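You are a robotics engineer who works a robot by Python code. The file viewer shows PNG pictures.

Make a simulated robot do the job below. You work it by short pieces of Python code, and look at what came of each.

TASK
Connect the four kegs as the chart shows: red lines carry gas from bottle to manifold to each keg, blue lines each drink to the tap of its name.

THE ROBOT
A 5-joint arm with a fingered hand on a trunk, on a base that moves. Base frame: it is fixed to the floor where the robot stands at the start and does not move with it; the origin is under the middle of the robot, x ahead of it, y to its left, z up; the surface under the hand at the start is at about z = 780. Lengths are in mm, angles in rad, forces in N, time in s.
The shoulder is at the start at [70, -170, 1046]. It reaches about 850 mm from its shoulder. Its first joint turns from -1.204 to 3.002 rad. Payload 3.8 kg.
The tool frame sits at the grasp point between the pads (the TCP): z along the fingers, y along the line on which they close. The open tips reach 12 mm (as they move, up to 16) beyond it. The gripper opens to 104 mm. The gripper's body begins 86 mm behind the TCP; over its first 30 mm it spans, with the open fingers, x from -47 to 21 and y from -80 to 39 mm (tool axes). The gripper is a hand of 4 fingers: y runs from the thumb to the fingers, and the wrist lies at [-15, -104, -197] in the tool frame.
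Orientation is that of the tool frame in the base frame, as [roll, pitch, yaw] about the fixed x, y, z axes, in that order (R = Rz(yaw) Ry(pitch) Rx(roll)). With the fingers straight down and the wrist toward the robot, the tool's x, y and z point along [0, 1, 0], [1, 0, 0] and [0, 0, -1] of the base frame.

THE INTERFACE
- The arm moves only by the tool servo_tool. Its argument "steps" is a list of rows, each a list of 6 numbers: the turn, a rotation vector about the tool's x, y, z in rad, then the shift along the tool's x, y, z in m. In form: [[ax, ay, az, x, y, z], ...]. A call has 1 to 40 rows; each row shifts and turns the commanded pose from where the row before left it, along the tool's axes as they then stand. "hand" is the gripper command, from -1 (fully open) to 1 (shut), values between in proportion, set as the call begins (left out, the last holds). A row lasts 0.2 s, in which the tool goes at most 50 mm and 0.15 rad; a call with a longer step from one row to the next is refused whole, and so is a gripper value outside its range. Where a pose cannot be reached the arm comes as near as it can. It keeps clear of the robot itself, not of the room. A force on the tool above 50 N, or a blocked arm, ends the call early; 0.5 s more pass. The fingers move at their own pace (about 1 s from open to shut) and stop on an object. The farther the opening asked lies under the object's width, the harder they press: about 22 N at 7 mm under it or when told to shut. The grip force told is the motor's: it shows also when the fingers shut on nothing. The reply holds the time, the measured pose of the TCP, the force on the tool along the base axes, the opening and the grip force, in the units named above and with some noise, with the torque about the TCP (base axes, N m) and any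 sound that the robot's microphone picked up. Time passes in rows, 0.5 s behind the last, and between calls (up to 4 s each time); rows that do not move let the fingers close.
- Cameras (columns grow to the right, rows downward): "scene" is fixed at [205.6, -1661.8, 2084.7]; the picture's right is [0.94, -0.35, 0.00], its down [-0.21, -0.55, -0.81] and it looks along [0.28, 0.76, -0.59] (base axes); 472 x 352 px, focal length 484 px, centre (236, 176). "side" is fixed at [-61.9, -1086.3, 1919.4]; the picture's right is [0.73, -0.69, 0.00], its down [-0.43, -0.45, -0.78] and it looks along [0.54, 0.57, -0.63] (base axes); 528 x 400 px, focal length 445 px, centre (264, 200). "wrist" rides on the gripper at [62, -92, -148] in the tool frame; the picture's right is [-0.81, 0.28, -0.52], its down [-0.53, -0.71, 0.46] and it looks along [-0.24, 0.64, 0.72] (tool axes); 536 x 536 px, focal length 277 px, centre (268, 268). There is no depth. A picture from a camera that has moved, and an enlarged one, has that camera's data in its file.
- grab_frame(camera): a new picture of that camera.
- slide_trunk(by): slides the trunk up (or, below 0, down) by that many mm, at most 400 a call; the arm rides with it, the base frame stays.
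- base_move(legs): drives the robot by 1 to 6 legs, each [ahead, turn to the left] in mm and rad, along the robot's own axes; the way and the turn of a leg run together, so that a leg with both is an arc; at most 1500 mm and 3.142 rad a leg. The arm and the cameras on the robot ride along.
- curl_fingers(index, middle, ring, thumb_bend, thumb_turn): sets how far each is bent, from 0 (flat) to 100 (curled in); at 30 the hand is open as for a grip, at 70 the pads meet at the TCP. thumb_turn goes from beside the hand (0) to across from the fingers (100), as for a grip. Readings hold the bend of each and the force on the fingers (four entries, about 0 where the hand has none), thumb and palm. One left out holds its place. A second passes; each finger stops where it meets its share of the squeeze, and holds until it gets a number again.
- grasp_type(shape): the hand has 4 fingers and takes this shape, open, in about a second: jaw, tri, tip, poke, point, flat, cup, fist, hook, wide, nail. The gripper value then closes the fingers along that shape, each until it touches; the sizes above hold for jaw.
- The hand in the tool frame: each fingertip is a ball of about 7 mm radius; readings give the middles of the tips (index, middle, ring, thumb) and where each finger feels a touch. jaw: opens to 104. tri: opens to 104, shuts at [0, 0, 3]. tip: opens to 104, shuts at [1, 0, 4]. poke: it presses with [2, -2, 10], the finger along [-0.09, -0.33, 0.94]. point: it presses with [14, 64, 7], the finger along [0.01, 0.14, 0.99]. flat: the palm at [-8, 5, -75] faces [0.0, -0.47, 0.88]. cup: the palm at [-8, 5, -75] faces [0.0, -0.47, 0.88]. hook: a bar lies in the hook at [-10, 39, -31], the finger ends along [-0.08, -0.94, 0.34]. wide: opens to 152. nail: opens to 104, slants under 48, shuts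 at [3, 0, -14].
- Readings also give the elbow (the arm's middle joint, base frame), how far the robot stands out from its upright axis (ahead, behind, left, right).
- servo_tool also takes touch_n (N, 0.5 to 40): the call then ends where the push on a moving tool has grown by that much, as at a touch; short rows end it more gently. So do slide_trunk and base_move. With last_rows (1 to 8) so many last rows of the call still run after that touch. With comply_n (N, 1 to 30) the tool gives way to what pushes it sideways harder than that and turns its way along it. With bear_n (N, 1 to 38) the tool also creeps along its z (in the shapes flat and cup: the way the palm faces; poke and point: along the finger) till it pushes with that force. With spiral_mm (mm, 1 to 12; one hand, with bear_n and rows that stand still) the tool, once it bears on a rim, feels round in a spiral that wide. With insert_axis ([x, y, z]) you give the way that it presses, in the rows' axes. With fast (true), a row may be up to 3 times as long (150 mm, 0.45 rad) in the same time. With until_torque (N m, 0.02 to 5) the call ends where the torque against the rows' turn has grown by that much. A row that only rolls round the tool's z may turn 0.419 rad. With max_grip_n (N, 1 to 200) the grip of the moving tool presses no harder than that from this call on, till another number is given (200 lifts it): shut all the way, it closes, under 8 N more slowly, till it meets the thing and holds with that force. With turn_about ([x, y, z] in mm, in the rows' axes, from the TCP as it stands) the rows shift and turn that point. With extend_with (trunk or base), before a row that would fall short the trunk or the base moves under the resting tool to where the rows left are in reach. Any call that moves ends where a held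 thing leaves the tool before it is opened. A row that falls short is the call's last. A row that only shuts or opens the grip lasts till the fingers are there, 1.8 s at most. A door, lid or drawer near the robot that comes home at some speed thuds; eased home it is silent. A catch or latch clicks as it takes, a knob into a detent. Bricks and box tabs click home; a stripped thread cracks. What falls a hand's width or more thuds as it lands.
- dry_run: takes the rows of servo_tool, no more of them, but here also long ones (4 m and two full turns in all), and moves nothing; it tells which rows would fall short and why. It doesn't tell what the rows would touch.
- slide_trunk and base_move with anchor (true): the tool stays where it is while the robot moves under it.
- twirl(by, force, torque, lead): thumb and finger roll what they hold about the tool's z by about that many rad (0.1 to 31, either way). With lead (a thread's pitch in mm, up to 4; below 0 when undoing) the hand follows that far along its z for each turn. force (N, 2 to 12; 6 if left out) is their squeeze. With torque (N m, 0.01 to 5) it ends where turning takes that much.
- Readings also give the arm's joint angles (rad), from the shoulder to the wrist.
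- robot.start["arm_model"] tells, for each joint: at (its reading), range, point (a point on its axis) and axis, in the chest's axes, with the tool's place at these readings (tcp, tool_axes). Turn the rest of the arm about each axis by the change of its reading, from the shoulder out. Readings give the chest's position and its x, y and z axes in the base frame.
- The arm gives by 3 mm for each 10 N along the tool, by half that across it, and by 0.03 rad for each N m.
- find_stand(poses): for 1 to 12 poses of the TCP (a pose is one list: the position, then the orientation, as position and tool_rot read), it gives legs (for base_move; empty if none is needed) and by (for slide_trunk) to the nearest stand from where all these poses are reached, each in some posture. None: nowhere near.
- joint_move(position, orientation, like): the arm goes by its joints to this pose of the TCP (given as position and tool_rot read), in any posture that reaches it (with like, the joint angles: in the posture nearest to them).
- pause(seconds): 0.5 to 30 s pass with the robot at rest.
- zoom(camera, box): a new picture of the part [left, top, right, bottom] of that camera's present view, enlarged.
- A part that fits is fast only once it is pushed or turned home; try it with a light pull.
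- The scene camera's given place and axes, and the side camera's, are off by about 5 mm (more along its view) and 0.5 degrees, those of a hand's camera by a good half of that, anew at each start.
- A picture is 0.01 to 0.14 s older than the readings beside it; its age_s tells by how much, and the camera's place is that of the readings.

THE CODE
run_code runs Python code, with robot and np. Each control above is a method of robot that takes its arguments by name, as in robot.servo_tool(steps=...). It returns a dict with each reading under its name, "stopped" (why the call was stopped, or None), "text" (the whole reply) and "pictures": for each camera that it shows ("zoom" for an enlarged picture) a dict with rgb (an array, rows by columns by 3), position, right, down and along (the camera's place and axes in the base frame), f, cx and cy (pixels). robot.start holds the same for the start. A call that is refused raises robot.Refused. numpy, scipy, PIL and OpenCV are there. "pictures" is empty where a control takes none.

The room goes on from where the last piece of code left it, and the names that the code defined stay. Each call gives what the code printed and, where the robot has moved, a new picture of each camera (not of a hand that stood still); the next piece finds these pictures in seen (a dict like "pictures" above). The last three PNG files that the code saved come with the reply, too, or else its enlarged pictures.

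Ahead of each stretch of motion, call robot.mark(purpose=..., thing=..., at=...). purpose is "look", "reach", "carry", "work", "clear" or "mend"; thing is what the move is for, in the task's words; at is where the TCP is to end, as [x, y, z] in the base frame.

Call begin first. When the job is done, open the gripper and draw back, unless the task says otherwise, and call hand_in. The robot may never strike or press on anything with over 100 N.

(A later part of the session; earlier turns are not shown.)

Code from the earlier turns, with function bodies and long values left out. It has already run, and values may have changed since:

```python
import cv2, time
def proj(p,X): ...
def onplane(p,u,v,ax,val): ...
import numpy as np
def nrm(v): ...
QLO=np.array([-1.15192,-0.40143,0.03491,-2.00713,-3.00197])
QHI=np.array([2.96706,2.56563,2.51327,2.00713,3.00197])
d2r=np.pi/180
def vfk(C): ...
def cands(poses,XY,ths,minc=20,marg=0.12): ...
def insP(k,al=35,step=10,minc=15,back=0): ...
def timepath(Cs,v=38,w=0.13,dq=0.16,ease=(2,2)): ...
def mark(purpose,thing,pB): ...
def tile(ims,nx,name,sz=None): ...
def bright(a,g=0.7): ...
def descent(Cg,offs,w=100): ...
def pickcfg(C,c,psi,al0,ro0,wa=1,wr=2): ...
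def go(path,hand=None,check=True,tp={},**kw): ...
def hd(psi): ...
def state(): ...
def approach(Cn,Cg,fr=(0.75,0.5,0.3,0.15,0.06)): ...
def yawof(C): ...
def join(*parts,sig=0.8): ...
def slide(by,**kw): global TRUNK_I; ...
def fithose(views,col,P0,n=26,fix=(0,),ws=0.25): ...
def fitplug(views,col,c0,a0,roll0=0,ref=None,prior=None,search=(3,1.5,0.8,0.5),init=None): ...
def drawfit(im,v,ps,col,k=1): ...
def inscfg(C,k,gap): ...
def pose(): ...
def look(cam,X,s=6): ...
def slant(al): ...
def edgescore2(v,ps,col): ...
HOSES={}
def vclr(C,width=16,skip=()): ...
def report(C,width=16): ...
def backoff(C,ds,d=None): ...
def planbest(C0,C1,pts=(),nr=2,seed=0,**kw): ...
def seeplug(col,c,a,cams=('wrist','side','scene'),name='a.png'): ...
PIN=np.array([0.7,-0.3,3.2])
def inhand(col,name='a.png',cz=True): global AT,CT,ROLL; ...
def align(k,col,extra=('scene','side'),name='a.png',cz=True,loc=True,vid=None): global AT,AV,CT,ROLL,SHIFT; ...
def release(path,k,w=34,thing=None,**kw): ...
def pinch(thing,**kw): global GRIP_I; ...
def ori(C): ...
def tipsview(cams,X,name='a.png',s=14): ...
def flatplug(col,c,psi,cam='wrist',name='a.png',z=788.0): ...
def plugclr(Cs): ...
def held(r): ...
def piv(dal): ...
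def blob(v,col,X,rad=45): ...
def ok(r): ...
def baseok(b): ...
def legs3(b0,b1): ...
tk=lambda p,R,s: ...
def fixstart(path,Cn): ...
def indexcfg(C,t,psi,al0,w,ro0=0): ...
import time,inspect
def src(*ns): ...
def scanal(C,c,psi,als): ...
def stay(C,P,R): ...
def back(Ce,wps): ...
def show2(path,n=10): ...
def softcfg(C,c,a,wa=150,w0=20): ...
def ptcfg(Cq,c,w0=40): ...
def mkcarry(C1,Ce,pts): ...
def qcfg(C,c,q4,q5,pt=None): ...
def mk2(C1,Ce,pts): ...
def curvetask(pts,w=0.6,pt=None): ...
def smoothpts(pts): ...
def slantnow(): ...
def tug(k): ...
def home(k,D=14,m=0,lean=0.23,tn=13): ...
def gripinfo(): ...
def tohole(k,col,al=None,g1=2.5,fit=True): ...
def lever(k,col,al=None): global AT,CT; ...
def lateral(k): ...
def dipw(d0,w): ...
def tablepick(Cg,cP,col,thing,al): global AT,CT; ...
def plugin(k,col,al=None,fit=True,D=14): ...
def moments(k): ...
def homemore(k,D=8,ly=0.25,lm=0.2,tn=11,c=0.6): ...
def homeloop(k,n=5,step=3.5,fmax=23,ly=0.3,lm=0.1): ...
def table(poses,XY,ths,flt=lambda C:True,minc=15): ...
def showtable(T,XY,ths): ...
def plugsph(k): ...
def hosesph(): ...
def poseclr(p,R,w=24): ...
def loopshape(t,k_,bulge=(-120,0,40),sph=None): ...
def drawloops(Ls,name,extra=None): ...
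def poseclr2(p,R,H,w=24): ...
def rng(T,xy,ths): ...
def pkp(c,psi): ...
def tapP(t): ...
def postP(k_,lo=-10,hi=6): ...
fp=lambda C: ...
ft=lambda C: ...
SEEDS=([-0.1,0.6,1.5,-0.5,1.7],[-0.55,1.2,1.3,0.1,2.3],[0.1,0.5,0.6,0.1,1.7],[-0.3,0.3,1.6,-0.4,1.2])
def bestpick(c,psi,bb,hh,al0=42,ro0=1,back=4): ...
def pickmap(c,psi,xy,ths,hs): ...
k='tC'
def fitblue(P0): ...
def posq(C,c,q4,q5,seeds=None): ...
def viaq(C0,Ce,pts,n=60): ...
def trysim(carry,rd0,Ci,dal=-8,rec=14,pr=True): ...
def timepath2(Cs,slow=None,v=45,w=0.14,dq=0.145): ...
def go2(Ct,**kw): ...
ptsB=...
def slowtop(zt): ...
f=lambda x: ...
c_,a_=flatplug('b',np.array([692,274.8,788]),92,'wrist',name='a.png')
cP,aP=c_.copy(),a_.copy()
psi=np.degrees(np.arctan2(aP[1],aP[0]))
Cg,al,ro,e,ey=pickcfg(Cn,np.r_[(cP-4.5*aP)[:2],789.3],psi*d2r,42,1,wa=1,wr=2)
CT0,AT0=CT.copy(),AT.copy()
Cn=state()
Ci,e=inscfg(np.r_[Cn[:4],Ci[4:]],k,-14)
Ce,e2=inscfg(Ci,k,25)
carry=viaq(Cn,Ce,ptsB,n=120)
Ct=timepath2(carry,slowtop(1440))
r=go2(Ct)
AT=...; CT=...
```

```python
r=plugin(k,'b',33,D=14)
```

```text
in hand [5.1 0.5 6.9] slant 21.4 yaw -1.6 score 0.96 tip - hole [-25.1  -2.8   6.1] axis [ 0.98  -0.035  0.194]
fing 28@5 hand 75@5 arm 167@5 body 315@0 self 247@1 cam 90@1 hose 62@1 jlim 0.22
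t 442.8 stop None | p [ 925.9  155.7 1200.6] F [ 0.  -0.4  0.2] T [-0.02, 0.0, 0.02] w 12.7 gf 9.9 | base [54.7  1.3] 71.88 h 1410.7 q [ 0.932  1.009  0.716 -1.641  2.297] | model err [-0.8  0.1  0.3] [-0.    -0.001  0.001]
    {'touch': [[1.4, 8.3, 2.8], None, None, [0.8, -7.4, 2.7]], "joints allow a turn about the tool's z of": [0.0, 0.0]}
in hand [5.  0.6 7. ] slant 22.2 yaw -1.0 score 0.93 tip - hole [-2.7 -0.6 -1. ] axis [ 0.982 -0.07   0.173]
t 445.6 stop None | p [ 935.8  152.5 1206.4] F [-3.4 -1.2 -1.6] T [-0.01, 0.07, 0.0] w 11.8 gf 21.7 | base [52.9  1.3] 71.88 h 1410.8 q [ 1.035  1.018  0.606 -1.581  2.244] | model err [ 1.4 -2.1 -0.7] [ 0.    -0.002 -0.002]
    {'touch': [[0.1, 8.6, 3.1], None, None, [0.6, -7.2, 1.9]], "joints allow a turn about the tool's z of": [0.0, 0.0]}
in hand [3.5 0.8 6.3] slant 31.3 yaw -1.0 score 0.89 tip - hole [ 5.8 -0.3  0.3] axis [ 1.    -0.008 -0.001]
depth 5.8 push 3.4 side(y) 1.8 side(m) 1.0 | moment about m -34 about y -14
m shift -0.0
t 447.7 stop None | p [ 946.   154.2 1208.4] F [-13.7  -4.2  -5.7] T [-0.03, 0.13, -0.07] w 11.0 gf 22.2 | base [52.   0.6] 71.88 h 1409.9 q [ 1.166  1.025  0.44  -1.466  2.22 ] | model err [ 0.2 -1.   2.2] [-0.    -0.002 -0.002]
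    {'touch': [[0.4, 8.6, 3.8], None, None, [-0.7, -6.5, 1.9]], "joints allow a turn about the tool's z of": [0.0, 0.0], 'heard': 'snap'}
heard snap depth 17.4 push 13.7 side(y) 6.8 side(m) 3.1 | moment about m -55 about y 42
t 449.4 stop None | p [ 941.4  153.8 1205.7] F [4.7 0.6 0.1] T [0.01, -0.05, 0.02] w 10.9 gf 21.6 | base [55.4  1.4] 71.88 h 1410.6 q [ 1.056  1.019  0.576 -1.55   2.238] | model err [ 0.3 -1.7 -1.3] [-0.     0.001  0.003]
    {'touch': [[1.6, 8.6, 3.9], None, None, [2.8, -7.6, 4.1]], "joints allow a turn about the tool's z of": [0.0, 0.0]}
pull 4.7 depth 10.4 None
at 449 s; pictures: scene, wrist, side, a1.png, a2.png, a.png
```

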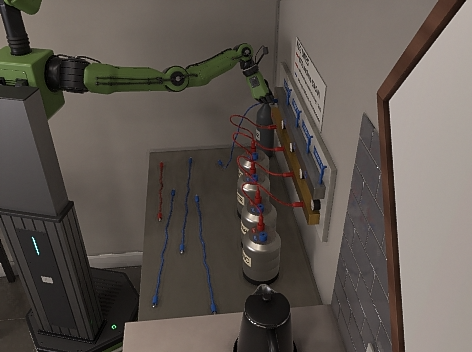

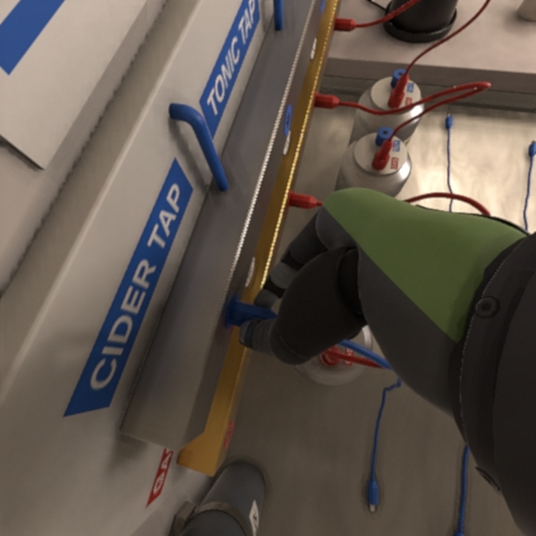

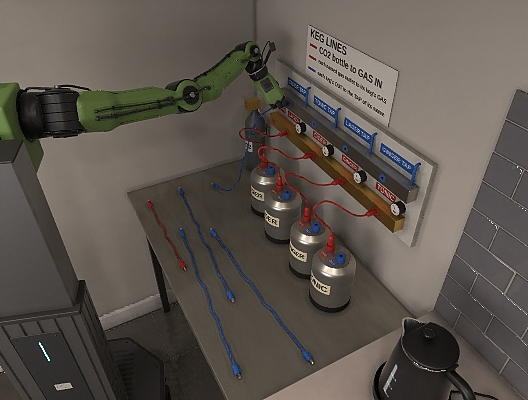

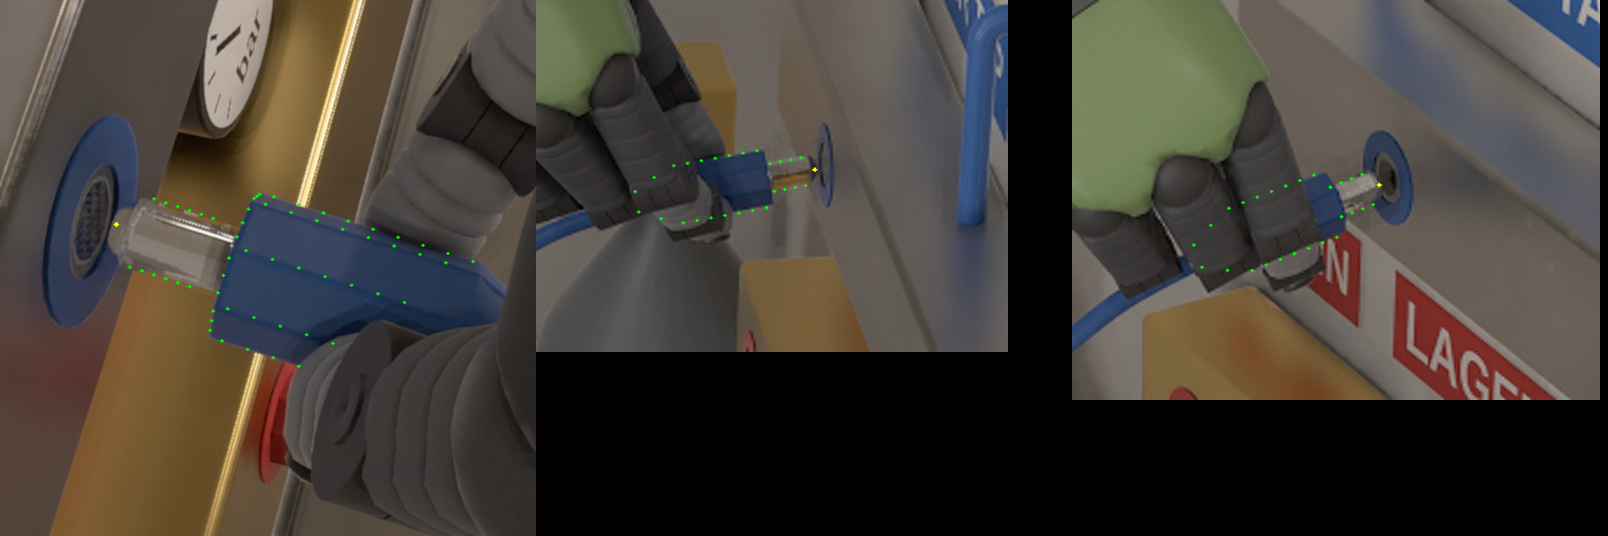

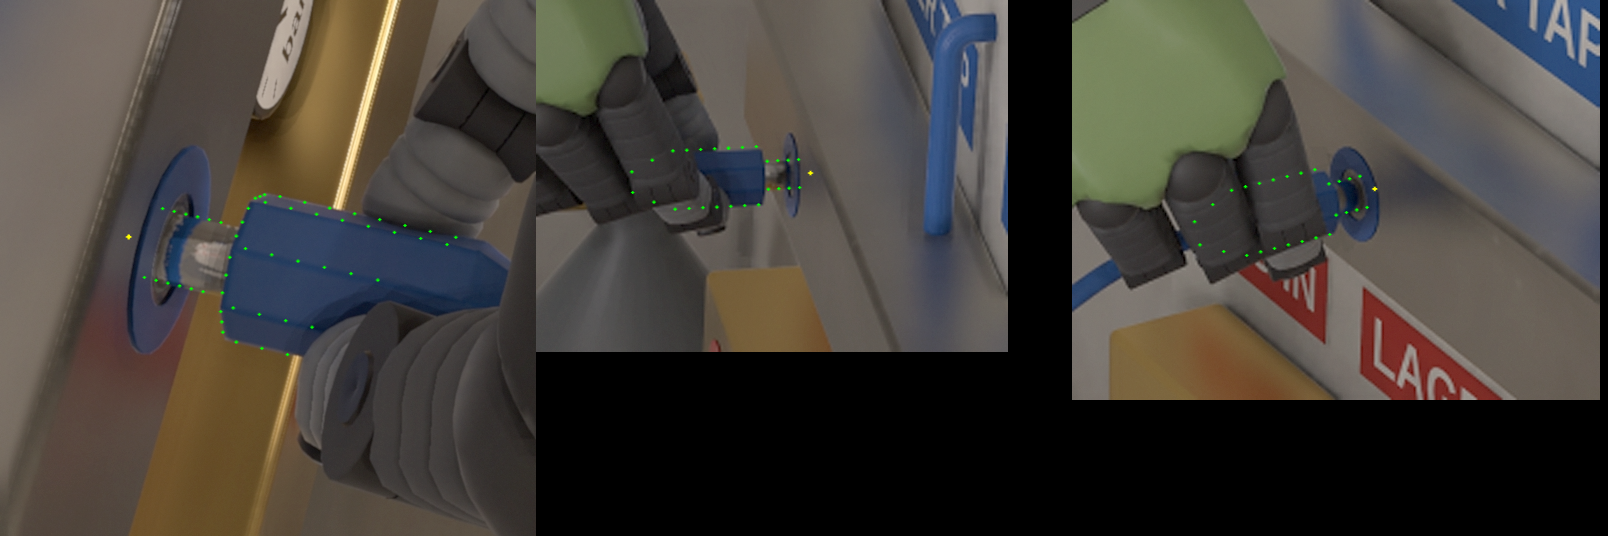

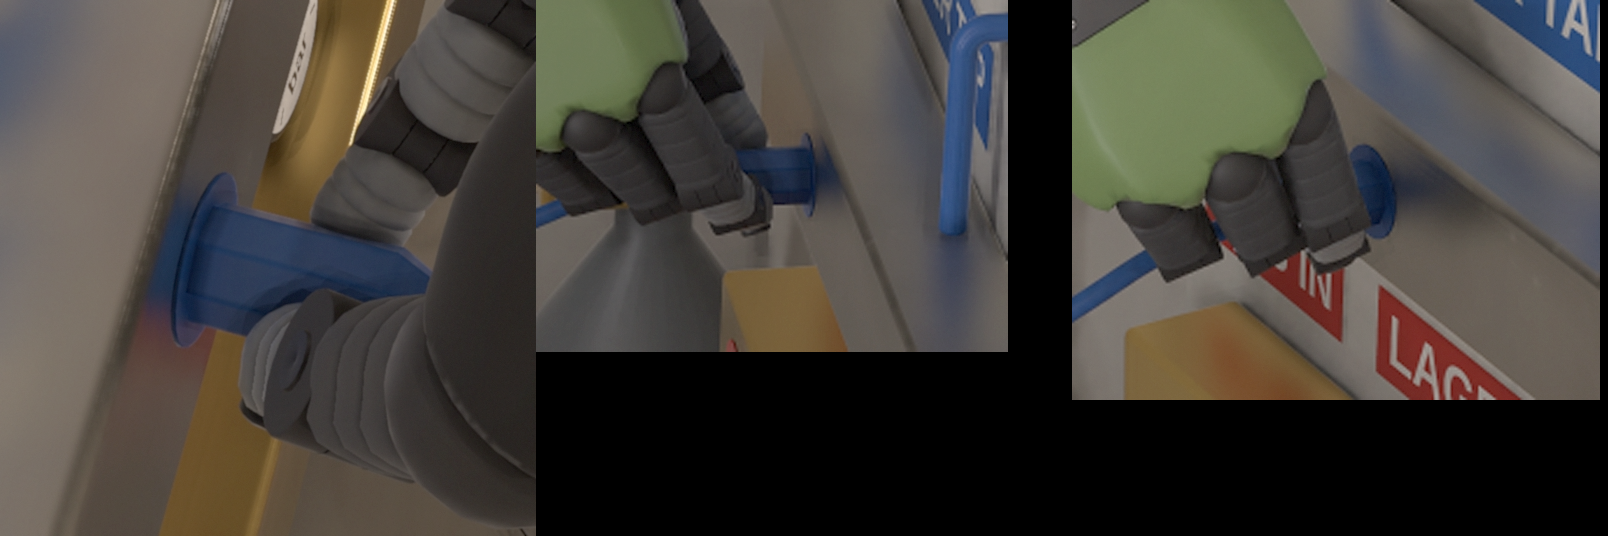

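```python
SHIFT=np.zeros(3); X=np.array([735,345,788.])
vs=[look(cm,X,7) for cm in ('side','scene')]
c_=np.mean([onplane(v,*blob(v,'b',X,60),2,788.) for v in vs],0); print(c_)
best=None
cP,aP=seeplug('b',c_,hd(115*d2r),cams=('side','scene'),name='a0.png')
c2,a2=flatplug('b',cP,np.degrees(np.arctan2(aP[1],aP[0])),'wrist',name=None) if False else (None,None)
vs=[look(cm,np.array([820,200,990.]),2.7) for cm in ('side','scene')]
Hh=np.array([cP-22*aP,cP-80*aP,[790,215,815],[803,185,900],[808,175,1000],[825,170,1090],[865,160,1170],[926,154,1203]])
Hf=fithose(vs,'b',Hh,n=26,fix=(0,-1)); Hf=Hf[0] if isinstance(Hf,tuple) else Hf; print(Hf[::3].round(),np.linalg.norm(np.diff(Hf,axis=0),axis=1).sum()); ims=[]
for v in vs:
    im=bright(v['rgb'])
    for u,w in proj(v,Hf): cv2.circle(im,(int(u),int(w)),1,(0,255,0),-1)
    ims.append(cv2.resize(im,None,fx=1.6,fy=1.6))
tile(ims,2,'a1.png')
```

```text
[742.91589849 352.20387982 788.        ]
plug at [742.1 347.7 791.3] axis [-0.197  0.969 -0.15 ] heading 101.5 dip 8.6 mask fit [741.4 349.3 791.6]
[[ 746.  327.  794.]
 [ 755.  276.  812.]
 [ 747.  230.  846.]
 [ 769.  192.  897.]
 [ 782.  173.  964.]
 [ 797.  162. 1034.]
 [ 818.  165. 1105.]
 [ 848.  159. 1166.]
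 [ 902.  154. 1199.]] 578.9989541813812
at 449 s; pictures: a0.png, a1.png
```

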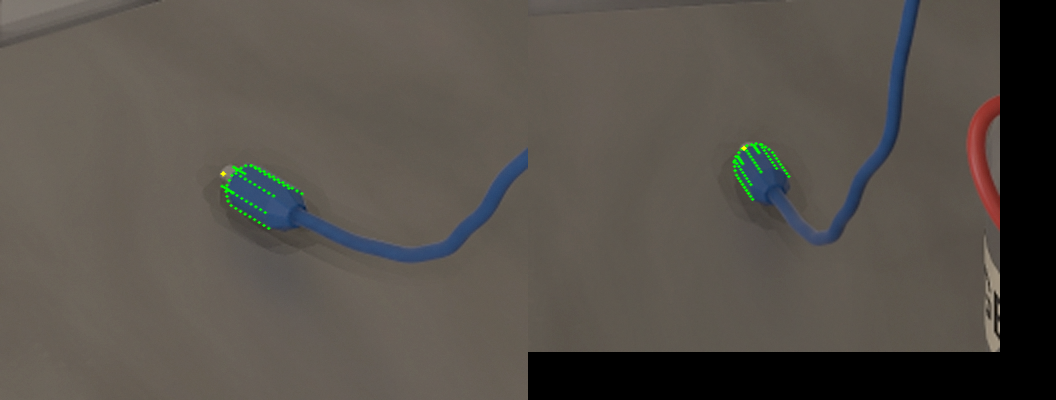

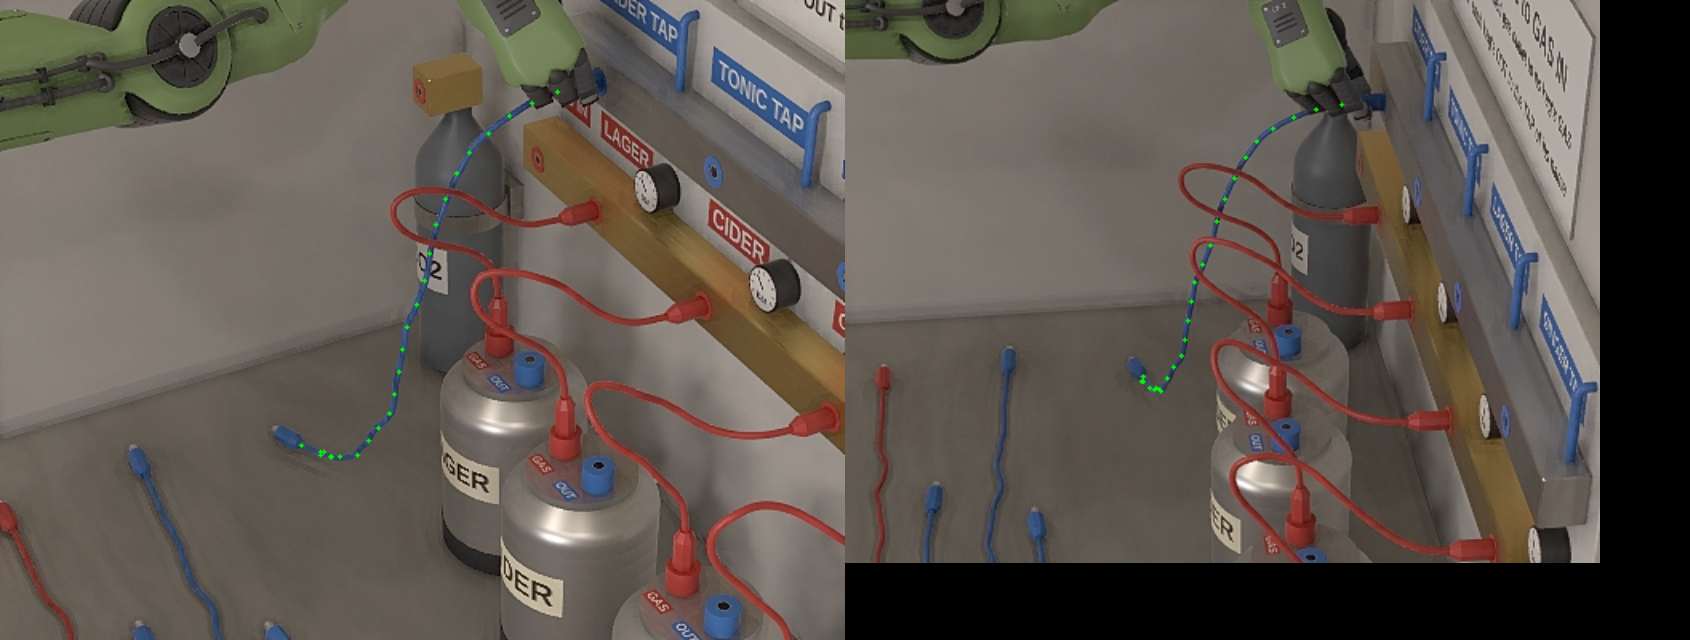

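```python
Cn=state(); xy=Cn[:2].copy(); psi=101.5
def pickmap(c,psi,xy,ths,hs,al0=42):
    print('     '+''.join('%10d'%h_ for h_ in hs))
    for th in ths:
        s='%4d '%th
        for hh in hs:
            b_=bestpick(c,psi,np.r_[xy,th*d2r],hh,al0=al0,ro0=0)
            s+='%10s'%('%.0f/%.0f%s'%(b_[2],b_[3],'' if vclr(b_[1],28)['self'].min()>100 else '!') if b_ and b_[0]<14 else '.')
        print(s)
pickmap(cP,psi,xy,(68,72,76,80,84,88,92),(1150,1200,1250,1300,1350,1380,1410),al0=34)
CT,AT=PIN+4.5*slant(39),slant(39); HOSES['BC']=Hf
def postmap(k,xy,ths,hs):
    print('     '+''.join('%14d'%h_ for h_ in hs))
    for th in ths:
        s='%4d '%th
        for hh in hs:
            o=[]
            for sd_ in ([-0.4,1.0,1.2,0.3,0.0],[-0.3,1.0,1.4,-0.4,0.],[0,0.8,0.6,0.5,-0.1]):
                C,e=inscfg(np.r_[xy,th*d2r,hh,sd_],k,-10); C2,e2=inscfg(C,k,22)
                if e+e2<0.1 and (C2[4:]>QLO+0.12).all() and C[6]>0.3 and -30<yawof(C)<60: o.append((abs(yawof(C)),'%.0f>%.0f c%.0f'%(yawof(C2),yawof(C),min(vclr(np.array([C,C2]),12)['hose'].min(),99))))
            s+='%14s'%(min(o)[1] if o else '.')
        print(s)
HOSES.pop('BC'); postmap('kCo',xy,(40,44,48,52,56,60),(1200,1250,1300,1350,1380,1410))
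```

```text
1150      1200      1250      1300      1350      1380      1410
  68          .         .         .         .         .         .         .
  72          .         .         .         .         .         .         .
  76          .         .         .         .         .         .         .
  80          .         .         .         .         .         .         .
  84          .     39/-1     42/-4         .         .         .         .
  88          .         .     38/-1     39/-3     37/-6         .         .
  92          .         .      32/1     36/-1     37/-4         .         .
               1200          1250          1300          1350          1380          1410
  40      14>5 c-14   -10>-28 c-6             .             .             .             .
  44     28>24 c-40    21>14 c-29             .             .             .             .
  48     36>33 c-35    32>27 c-38    24>16 c-34             .             .             .
  52     42>40 c-35    38>35 c-33    32>27 c-38    24>16 c-33     16>4 c-19             .
  56     45>43 c-32    42>39 c-35    38>33 c-35    31>25 c-39    25>18 c-36     18>9 c-23
  60     47>45 c-30    45>42 c-33    41>37 c-33    35>30 c-38    30>25 c-40    25>18 c-35
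at 449 s; pictures: none, as the robot has not moved
```

```python
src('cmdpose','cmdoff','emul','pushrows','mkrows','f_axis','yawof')
postmap('kCo',xy,(41,42,43,44,45,46,47),(1220,1240,1260,1280,1300,1320))
pickmap(cP,psi,xy,(86,88,90,92),(1220,1240,1260,1280,1300,1320),al0=34)
```

```text
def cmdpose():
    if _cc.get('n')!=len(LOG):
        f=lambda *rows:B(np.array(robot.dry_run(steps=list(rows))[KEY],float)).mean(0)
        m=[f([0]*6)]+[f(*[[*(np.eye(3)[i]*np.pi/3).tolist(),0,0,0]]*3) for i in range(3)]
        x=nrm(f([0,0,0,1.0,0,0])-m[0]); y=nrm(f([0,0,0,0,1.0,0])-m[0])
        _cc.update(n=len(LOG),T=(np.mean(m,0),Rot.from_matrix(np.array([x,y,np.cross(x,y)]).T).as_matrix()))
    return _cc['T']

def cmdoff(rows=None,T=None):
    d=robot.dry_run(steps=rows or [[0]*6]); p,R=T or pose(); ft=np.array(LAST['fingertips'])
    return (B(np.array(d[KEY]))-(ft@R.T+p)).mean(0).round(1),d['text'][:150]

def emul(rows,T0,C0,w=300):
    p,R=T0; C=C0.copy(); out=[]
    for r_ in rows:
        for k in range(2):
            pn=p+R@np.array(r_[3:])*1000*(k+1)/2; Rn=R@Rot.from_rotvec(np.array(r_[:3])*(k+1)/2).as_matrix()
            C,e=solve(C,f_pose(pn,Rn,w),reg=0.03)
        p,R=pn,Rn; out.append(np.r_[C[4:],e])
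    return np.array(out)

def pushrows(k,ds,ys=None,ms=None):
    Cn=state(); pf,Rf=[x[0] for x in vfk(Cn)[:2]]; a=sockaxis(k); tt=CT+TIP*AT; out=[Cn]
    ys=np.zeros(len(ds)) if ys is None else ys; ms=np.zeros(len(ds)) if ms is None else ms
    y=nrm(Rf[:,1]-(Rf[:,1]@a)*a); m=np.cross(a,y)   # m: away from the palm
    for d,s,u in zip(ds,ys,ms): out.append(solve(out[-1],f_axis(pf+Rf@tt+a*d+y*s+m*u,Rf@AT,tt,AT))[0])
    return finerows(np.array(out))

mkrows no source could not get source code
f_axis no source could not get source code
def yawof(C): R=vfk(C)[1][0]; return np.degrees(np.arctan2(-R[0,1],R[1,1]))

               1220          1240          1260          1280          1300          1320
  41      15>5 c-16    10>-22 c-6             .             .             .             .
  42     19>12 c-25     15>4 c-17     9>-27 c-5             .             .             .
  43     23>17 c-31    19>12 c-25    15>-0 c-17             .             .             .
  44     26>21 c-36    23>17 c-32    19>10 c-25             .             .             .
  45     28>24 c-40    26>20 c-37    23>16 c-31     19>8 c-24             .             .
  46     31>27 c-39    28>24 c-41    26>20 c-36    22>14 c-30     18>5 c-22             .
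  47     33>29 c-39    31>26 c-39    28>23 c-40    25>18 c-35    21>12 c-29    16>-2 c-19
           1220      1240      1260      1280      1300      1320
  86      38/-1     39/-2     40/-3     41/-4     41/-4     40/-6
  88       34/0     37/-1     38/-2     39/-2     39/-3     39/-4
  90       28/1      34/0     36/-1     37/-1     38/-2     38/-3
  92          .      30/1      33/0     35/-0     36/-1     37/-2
at 449 s; pictures: none, as the robot has not moved
```

```python
def poststands(k,XY,ths,yaws=(-8,6),top=14,hmin=1000):
    P_=[x for x in insP(k,39,2,5) if yaws[0]<=x[0]<=yaws[1]]
    L,Cs,K=cands(P_,XY,[t*d2r for t in ths],minc=20,marg=0.15); out=[]
    for l,C in zip(L,Cs):
        if not(-0.95<C[4]<0.9 and C[6]>0.35 and C[3]>hmin and baseok(C[:3])): continue
        C1,e=inscfg(C,k,-16); C2,e2=inscfg(C1,k,22)
        if e+e2>0.1 or (C2[4:]<QLO+0.12).any(): continue
        out.append((abs(yawof(C2)-yawof(C1)),C1,C2))
    out.sort(key=lambda x:x[0]); seen_=set(); n=0
    for d,C1,C2 in out:
        key=(round(C1[0]),round(C1[1]))
        if key in seen_: continue
        seen_.add(key); n+=1
        print(key,'th %.0f h %.0f'%(C1[2]/d2r,C1[3]),C1[4:].round(2),'yaw %.0f>%.0f'%(yawof(C2),yawof(C1)),'hose %.0f'%vclr(np.array([C1,C2]),12)['hose'].min())
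        if n>=top: break
    return out
XY=[(x,y) for x in (0,55,110,160) for y in (-180,-90,1,60,119)]
t0=time.time(); o=poststands('kCo',XY,range(20,75,3),top=20); print(time.time()-t0)
```

```text
(0, 119) th 38 h 1048 [-0.47  2.01  0.9   0.8   0.83] yaw 2>2 hose 6
(55, 119) th 29 h 1021 [-0.39  2.15  1.23  0.61  0.92] yaw 0>-0 hose 4
(110, 119) th 23 h 1007 [-0.3   2.22  1.47  0.51  0.96] yaw -0>-0 hose 4
(110, 60) th 26 h 1018 [-0.3   2.24  1.56  0.4   0.98] yaw 2>2 hose 6
(55, 60) th 32 h 1028 [-0.38  2.15  1.3   0.56  0.91] yaw 4>4 hose 6
(110, 1) th 29 h 1009 [-0.3   2.31  1.62  0.31  1.08] yaw 3>2 hose 7
(0, 1) th 41 h 1036 [-0.46  2.12  1.1   0.6   0.94] yaw 5>4 hose 5
(55, 1) th 35 h 1028 [-0.38  2.18  1.36  0.49  0.95] yaw 7>6 hose 1
(0, -180) th 50 h 1006 [-0.52  2.28  1.12  0.45  1.16] yaw 7>6 hose 0
(160, -180) th 59 h 1413 [-0.35  1.    1.76 -0.56  0.04] yaw -7>-6 hose -1
(0, 60) th 38 h 1047 [-0.48  2.09  1.08  0.6   0.92] yaw 1>0 hose 5
(0, -90) th 44 h 1022 [-0.5   2.24  1.18  0.43  1.1 ] yaw 3>2 hose 7
(160, 1) th 26 h 1037 [-0.26  2.29  1.83  0.19  1.02] yaw 5>4 hose 3
(55, -180) th 44 h 1004 [-0.46  2.41  1.41  0.25  1.26] yaw 5>4 hose 3
(110, -90) th 35 h 1018 [-0.33  2.37  1.67  0.18  1.15] yaw 6>4 hose 3
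(55, -90) th 38 h 1022 [-0.44  2.35  1.47  0.23  1.19] yaw 2>0 hose 6
(160, 119) th 20 h 1085 [-0.32  2.09  1.68  0.41  0.75] yaw 8>6 hose -2
(160, 60) th 23 h 1075 [-0.3   2.15  1.78  0.28  0.83] yaw 8>6 hose -3
(110, -180) th 62 h 1371 [-0.45  1.27  1.69 -0.53  0.37] yaw -14>-8 hose -6
(160, -90) th 50 h 1365 [-0.47  1.24  1.89 -0.54  0.24] yaw -14>-8 hose -7
55.00777769088745
at 449 s; pictures: none, as the robot has not moved
```

```python
def postmap(k,xy,ths,hs,yr=(-30,60)):
    print('     '+''.join('%14d'%h_ for h_ in hs))
    for th in ths:
        s='%4d '%th
        for hh in hs:
            o=[]
            for sd_ in ([-0.4,1.0,1.2,0.3,0.0],[-0.3,1.0,1.4,-0.4,0.],[-0.4,2.1,1.3,0.4,0.9],[-0.5,1.7,1.4,0.2,0.5]):
                C,e=inscfg(np.r_[xy,th*d2r,hh,sd_],k,-14); C2,e2=inscfg(C,k,22)
                if e+e2<0.1 and (C2[4:]>QLO+0.12).all() and (C[4:]<QHI-0.12).all() and C[6]>0.3 and yr[0]<yawof(C)<yr[1]: o.append((abs(yawof(C))+abs(yawof(C2)),'%.0f>%.0f c%.0f'%(yawof(C2),yawof(C),min(vclr(np.array([C,C2]),12)['hose'].min(),99))))
            s+='%14s'%(min(o)[1] if o else '.')
        print(s)
postmap('kCo',xy,(33,34,35,36,37,38,39,40),(980,1020,1060,1100,1140,1180,1220))
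```

```text
980          1020          1060          1100          1140          1180          1220
  33         0>0 c4      -0>-1 c4      -2>-5 c3    -5>-11 c-0   -11>-18 c-4  -19>-24 c-11  -25>-29 c-10
  34         3>3 c7        3>2 c7       2>-0 c6      -1>-6 c4    -7>-15 c-2   -16>-23 c-8  -24>-29 c-10
  35         6>7 c3        7>6 c1        6>4 c2       4>-1 c7     -2>-11 c3   -12>-21 c-5  -22>-28 c-11
  36       9>10 c-3     10>10 c-6      10>8 c-6       8>4 c-2       3>-5 c7    -7>-19 c-1  -20>-27 c-12
  37     11>13 c-10    13>13 c-12    13>12 c-13     12>9 c-10       9>2 c-3      1>-15 c3   -17>-26 c-9
  38     14>16 c-16    16>17 c-18    17>16 c-20    16>14 c-18     13>8 c-13      7>-7 c-0   -10>-25 c-3
  39     17>18 c-21    19>20 c-24    20>19 c-26    19>18 c-25    17>13 c-21     13>4 c-11     2>-22 c-2
  40     19>21 c-26    21>22 c-29    22>22 c-31    22>21 c-31    21>18 c-28    17>11 c-21     9>-18 c-5
at 449 s; pictures: none, as the robot has not moved
```

```python
for ph in (92,84):
    print('hand heading',ph); pickmap(cP,ph,xy,(64,68,72,76,80,84),(1050,1100,1150,1200,1250,1300,1350,1410),al0=34)
```

```text
hand heading 92
           1050      1100      1150      1200      1250      1300      1350      1410
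  64          .         .         .         .         .         .     27/-4         .
  68          .         .         .         .         .         .     28/-5         .
  72          .         .         .         .         .         .     32/-6         .
  76          .         .         .         .         .     40/-6     35/-5         .
  80          .         .     43/-1     44/-3     43/-4     40/-4     37/-4         .
  84          .         .         .     40/-1     41/-2     39/-3     37/-3         .
hand heading 84
           1050      1100      1150      1200      1250      1300      1350      1410
  64          .         .         .     29/-5     32/-3     33/-1      34/1         .
  68          .         .         .         .     34/-5     34/-2      34/0         .
  72          .         .         .         .     38/-4     35/-2     34/-0         .
  76          .         .         .     44/-4     40/-4     37/-2     34/-0         .
  80          .         .     46/-2     44/-3     40/-3     37/-2     34/-0         .
  84          .         .         .     42/-2     40/-2     37/-1     34/-0         .
at 449 s; pictures: none, as the robot has not moved
```

```python
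def yawpick(cP,aP,psih,bb,hh,al0,back=4.5,dz=0.3,seeds=SEEDS):
    c=cP-back*aP+[0,0,dz]; best=None
    for s in seeds:
        C,al,ro,e,ey=pickcfg(np.r_[bb[:3],hh,s],c,psih*d2r,al0,0,wa=1,wr=2)
        if e>0.3 or abs(ey)>0.5 or (C[4:]<QLO+0.13).any() or (C[4:]>QHI-0.13).any() or C[6]<0.25: continue
        cost=np.hypot(al-al0,2*ro)
        if best is None or cost<best[0]-0.01: best=(cost,C,al,ro)
    return best
HOSES['BC']=Hf; Cn=state()
for ph in (88,91,94):
  for hh in (1320,1340,1360):
    b_=yawpick(cP,aP,ph,Cn,hh,34)
    if b_: print(ph,hh,b_[1][4:].round(2),'al %.1f ro %.1f'%b_[2:],report(b_[1],28))
```

```text
88 1320 [ 0.17  0.62  0.97 -0.43  1.6 ] al 35.1 ro -4.3 fing 2@0 hand 54@0 arm 109@0 body 315@0 self 188@0 cam 90@0 hose 0@0 jlim 0.93
88 1340 [ 0.22  0.59  0.85 -0.37  1.56] al 34.2 ro -3.6 fing 3@0 hand 55@0 arm 113@0 body 315@0 self 185@0 cam 90@0 hose 1@0 jlim 0.81
88 1360 [ 0.29  0.56  0.7  -0.29  1.51] al 33.6 ro -2.9 fing 3@0 hand 55@0 arm 116@0 body 315@0 self 182@0 cam 90@0 hose 1@0 jlim 0.66
91 1320 [ 0.16  0.62  0.96 -0.39  1.55] al 34.3 ro -6.4 fing 2@0 hand 55@0 arm 106@0 body 315@0 self 188@0 cam 90@0 hose 2@0 jlim 0.92
91 1340 [ 0.22  0.59  0.84 -0.34  1.5 ] al 33.0 ro -5.7 fing 2@0 hand 57@0 arm 111@0 body 315@0 self 185@0 cam 90@0 hose 3@0 jlim 0.81
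91 1360 [ 0.29  0.56  0.69 -0.26  1.45] al 32.0 ro -5.0 fing 2@0 hand 58@0 arm 115@0 body 315@0 self 182@0 cam 90@0 hose 4@0 jlim 0.66
94 1320 [ 0.16  0.62  0.96 -0.37  1.48] al 32.1 ro -8.5 fing 1@0 hand 59@0 arm 106@0 body 315@0 self 189@0 cam 90@0 hose 4@0 jlim 0.92
94 1340 [ 0.22  0.59  0.84 -0.33  1.43] al 30.4 ro -7.7 fing 1@0 hand 61@0 arm 112@0 body 315@0 self 185@0 cam 90@0 hose 5@0 jlim 0.81
94 1360 [ 0.29  0.56  0.7  -0.27  1.37] al 29.1 ro -6.8 fing 1@0 hand 62@0 arm 117@0 body 315@0 self 182@0 cam 90@0 hose 6@0 jlim 0.66
at 449 s; pictures: none, as the robot has not moved
```

```python
HN=1365; _,Cg,al,ro=yawpick(cP,aP,90,Cn,HN,34); print(Cg[4:].round(2),al,ro)
Ch=descent(Cg,[np.array([-2,-2,14]),np.array([-5,-4,32])])[-1]; print(ori(Ch),report(Ch,28))
Ca=np.r_[Cn[:4],Ch[4:]]; print(report(Ca,28))
bo=backoff(Cn,[10,25,45]); print(report(bo,30))
mid=planbest(bo[-1],Ca,width=30,nr=1,mo=35,pts=[(760,300,1100)])
p1=join(Cn,bo,mid[1:]); print(report(p1[10:],30),len(timepath(p1,dq=0.14))); print(np.c_[vfk(p1)[0][::8].round(),vclr(p1,30)['hose'].min(1)[::8].round()])
```

```text
[ 0.31  0.55  0.65 -0.24  1.46] 32.446127446324006 -4.136933668896894
psi 90 al 32 ro -5 fing 34@0 hand 89@0 arm 146@0 body 315@0 self 186@0 cam 90@0 hose 20@0 jlim 0.90
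fing 80@0 hand 98@0 arm 165@0 body 315@0 self 186@0 cam 90@0 hose 54@0 jlim 0.90
fing 20@0 hand 73@0 arm 154@0 body 315@0 self 255@0 cam 90@0 hose 7@0 jlim 0.24
costs [19361, 19354, 19375]
fing 43@0 hand 77@19 arm 163@26 body 315@0 self 186@53 cam 90@0 hose 28@0 jlim 0.24 19
[[ 940.  155. 1207.    6.]
 [ 916.  159. 1246.   27.]
 [ 906.  201. 1241.   32.]
 [ 893.  241. 1194.   34.]
 [ 876.  272. 1126.   39.]
 [ 853.  297. 1055.   50.]
 [ 823.  317.  985.   71.]
 [ 783.  331.  921.   72.]]
at 449 s; pictures: none, as the robot has not moved
```

```python
r=release(p1,'tC',w=29,dq=0.14)
if ok(r):
    mark('reach','the free plug of the Cider drink line',vfk(Cg)[0][0])
    r=slide(HN-state()[3])
    c3,a3=seeplug('b',cP,aP,name='a0.png')
    p,R=pose(); ctk,atk=CT.copy(),AT.copy(); v=look('wrist',cP,5); F=[]
    for ds in (-3,0,3):
        ps=fitplug([v],'b',cP+ds*aP,aP,0,ref=np.array([0,0,1.]),search=(3,1.5,0.8),prior=[3,3,3,0.15,0.15,0.2])[0]; F.append((edgescore2(v,ps,'b'),ps)); print(round(F[-1][0],2),ps[0].round(1),ps[1].round(2))
    ps=max(F,key=lambda x:x[0])[1]; im=bright(v['rgb']); drawfit(im,v,ps,'b'); tile([im],1,'a1.png')
```

```text
t 454.9 stop None | p [736.3 336.3 871.6] F [ 0.1 -0.5  0. ] T [-0.04, 0.01, -0.01] w 29.1 gf 0.1 | base [53.5  1.2] 71.88 h 1410.3 q [ 0.169  0.602  0.946 -0.426  1.55 ] | model err [ 0.8 -0.7 -0.3] [-0.002 -0.    -0.   ]
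    {"joints allow a turn about the tool's z of": [0.349, -0.175]}
   rows 19 dq [-0.241 -0.006 -0.     0.008 -0.001  0.005]
t 456.1 stop None | p [736.1 336.6 827.2] F [0.1 0.  0.6] T [0.02, 0.01, 0.04] w 29.1 gf 0.0 | base [54.6  1.2] 71.88 h 1364.7 q [ 0.171  0.602  0.942 -0.426  1.55 ] | model err [-1.1 -0.   1.3] [-0.001 -0.001  0.002]
plug at [742.3 348.5 790.1] axis [-0.166  0.961 -0.222] heading 99.8 dip 12.9 mask fit [741.8 348.8 790.4]
0.51 [742.9 343.2 791.5] [-0.23  0.97 -0.12]
0.9 [741.7 348.2 789.9] [-0.15  0.97 -0.21]
0.86 [742.1 348.5 789.2] [-0.16  0.97 -0.2 ]
at 456 s; pictures: scene, wrist, side, a0.png, a1.png
```

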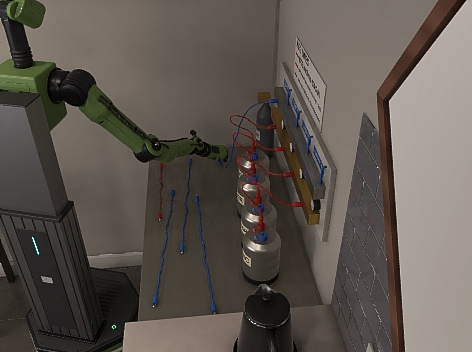

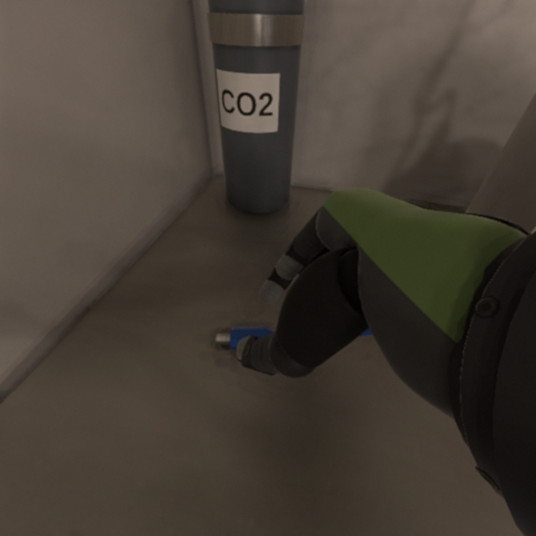

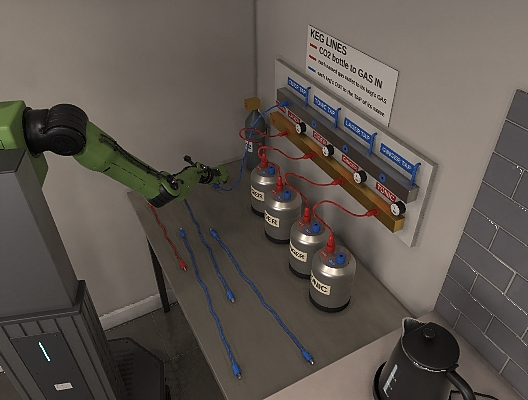

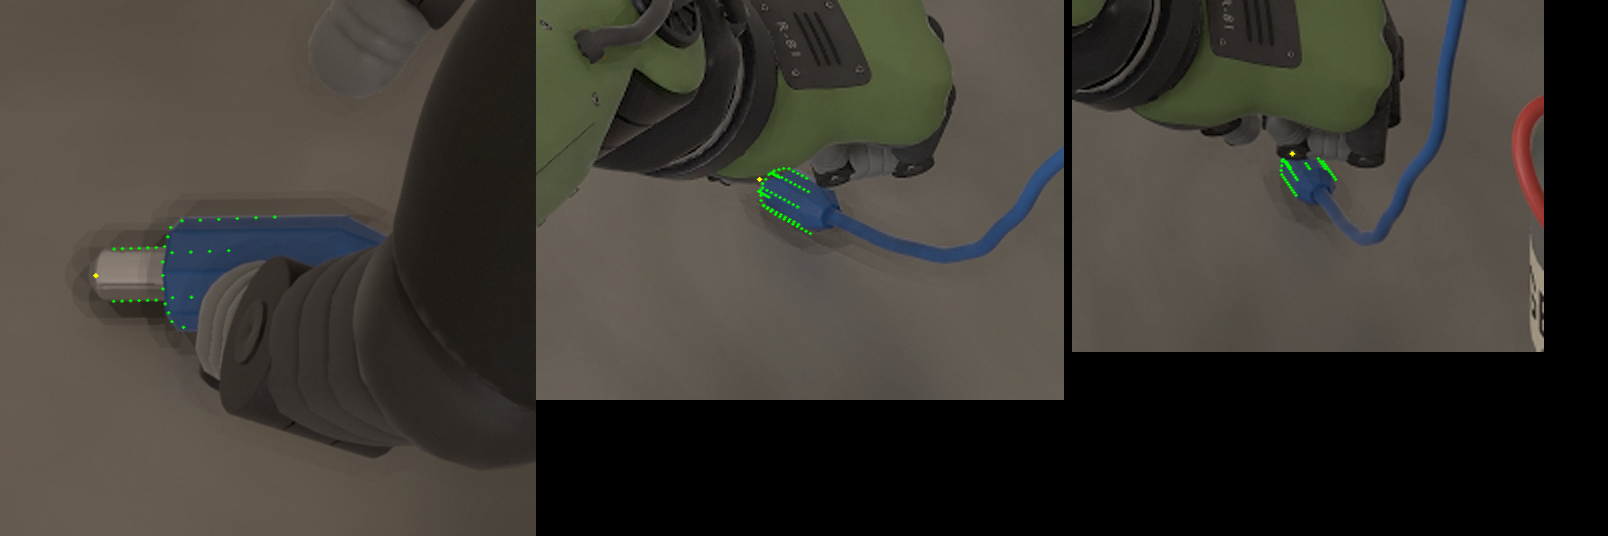

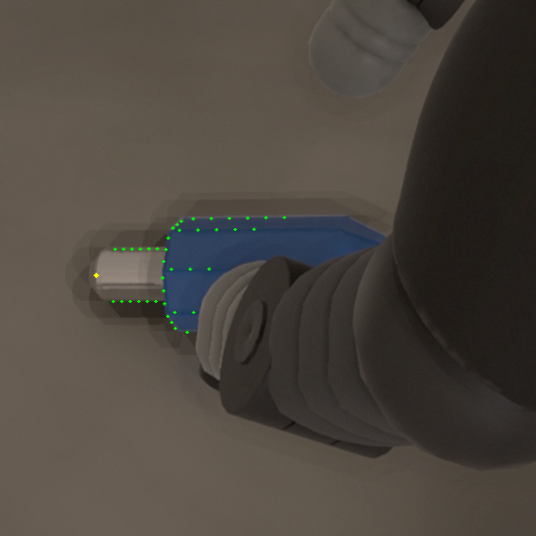

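```python
cP=np.array([742.0,348.3,790.4]); aP=nrm([-0.16,0.965,-0.21]); Cn=state()
_,Cg,al,ro=yawpick(cP,aP,90,Cn,Cn[3],30,dz=-0.8,seeds=[Cn[4:]]); print(Cg[4:].round(2),al,ro,report(Cg,28))
def tablepick2(Cg,cP,aP,col,thing):
    global CT,AT
    Cn=state(); path=join(approach(Cn,Cg,fr=(0.7,0.4,0.15)),sig=0.3); print(report(path,28))
    mark('reach',thing,vfk(Cg)[0][0]); r=go(path,tp=dict(v=13,w=0.06))
    p,R=pose(); e=p+R@PIN-cP; print('rel',e.round(1),ori(state()))
    if r is None or abs(e@R[:,1])>3 or e[2]>3.6: print('NOT PINCHED'); return None
    r=pinch(''); AT=R.T@aP; CT=PIN+4.5*AT; inhand(col); gripinfo(); print(r['finger forces'],r['fingertips'][0],r['fingertips'][3]); return r
r=tablepick2(Cg,cP,aP,'b','the free plug of the Cider drink line')
```

```text
[ 0.34  0.55  0.64 -0.34  1.39] 27.77343030377468 -3.454785406017486 fing 1@0 hand 61@0 arm 125@0 body 315@0 self 182@0 cam 90@0 hose 5@0 jlim 0.61
fing 1@7 hand 61@7 arm 125@7 body 315@0 self 182@7 cam 90@0 hose 5@7 jlim 0.61
t 457.6 stop None | p [742.6 341.  794.1] F [-0.4 -0.9  2.1] T [0.0, 0.02, 0.06] w 29.2 gf 0.1 | base [54.5  1. ] 71.88 h 1364.7 q [ 0.335  0.548  0.656 -0.353  1.401] | model err [-0.5 -0.   1.3] [ 0.002  0.001 -0.001]
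    {'touch': [None, None, None, [-5.0, -23.8, 11.4]], "joints allow a turn about the tool's z of": [0.175, 0.0]}
   rows 5 miss [-0.3 -0.9  1. ] [ 0.01  0.23 -0.31] dq [-0.999 -0.006  0.002  0.014 -0.014  0.006]
rel [ 0.5 -5.2  1. ] psi 90 al 28 ro -3
t 459.1 stop None | p [742.9 341.  793.7] F [0.7 0.5 0.5] T [0.01, 0.01, 0.0] w 10.2 gf 10.7 | base [54.9  1.3] 71.88 h 1364.7 q [ 0.337  0.548  0.653 -0.351  1.401] | model err [-0.9 -0.6  0.7] [ 0.001  0.002 -0.001]
    {'mean force': [-0.29, -0.01, 0.96], 'touch': [[0.3, 6.0, 4.3], None, None, [1.3, -9.7, 3.9]], "joints allow a turn about the tool's z of": [0.175, 0.0]}
in hand [ 4.8 -1.3  6.9] slant 39.7 yaw -9.7 roll 1 score 0.94 pinch mid -2.1
[ 5.2 -1.8  6.1] pinch beyond axis 0.6 back 5.4
[9.4, 0.0, 0.0, 0.0, 9.8, 0.1] [1.6, 9.9, 3.8] [-0.2, -14.6, 2.5]
at 459 s; pictures: scene, wrist, side, a.png
```

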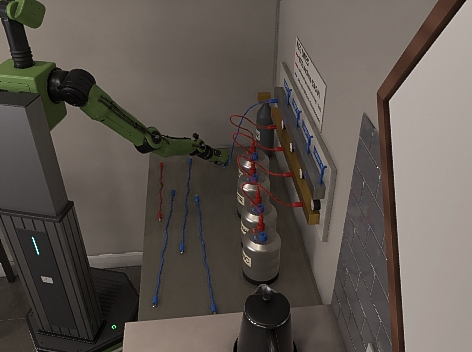

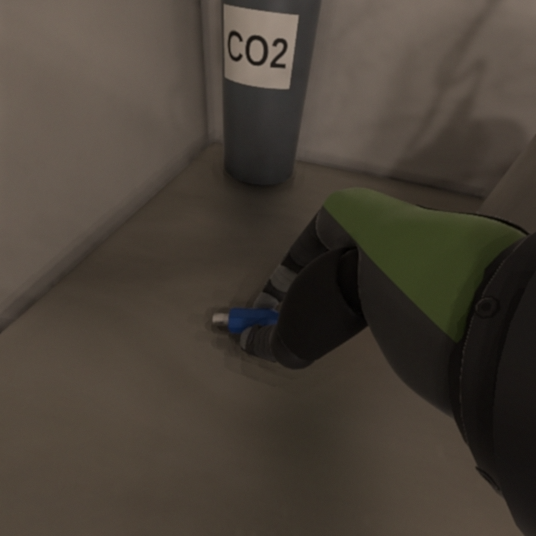

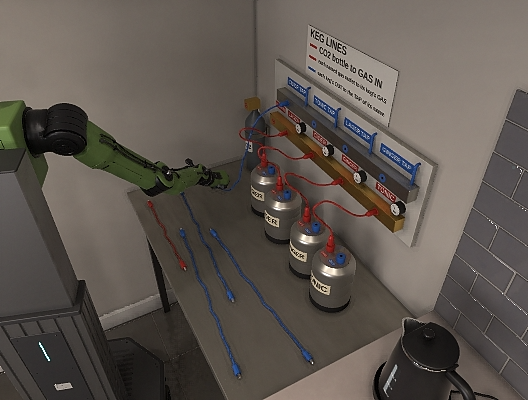

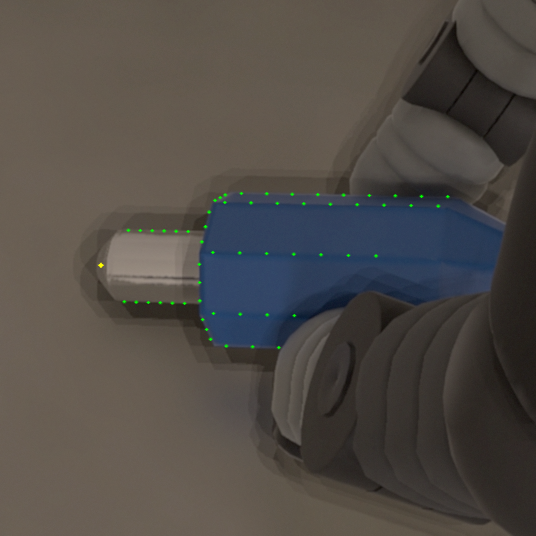

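```python
CT=np.array([5.0,-1.6,6.4]); CT0,AT0=CT.copy(),AT.copy(); HOSES.pop('BC',None); k='kCo'
postmap('kCo',xy,(32,34,36,38,40,43,46,50),(1020,1080,1140,1200,1260,1320,1365))
```

```text
1020          1080          1140          1200          1260          1320          1365
  32    -12>-14 c-3   -17>-22 c-6             .             .             .             .             .
  34       -5>-6 c2    -9>-15 c-2   -20>-28 c-6             .             .             .             .
  36        3>2 c-3      1>-3 c-0    -8>-22 c-1             .             .             .             .
  38      9>10 c-18      9>8 c-18     6>-1 c-10             .             .             .             .
  40     15>16 c-30    16>15 c-32    14>11 c-28             .             .             .             .
  43     22>23 c-39    23>23 c-38    23>21 c-39    19>14 c-36             .             .             .
  46     27>29 c-32    29>29 c-32    29>27 c-32    26>23 c-33    20>14 c-38             .             .
  50     32>34 c-34    35>35 c-35    35>34 c-34    33>30 c-33    28>23 c-29    20>13 c-38     11>1 c-22
at 459 s; pictures: none, as the robot has not moved
```

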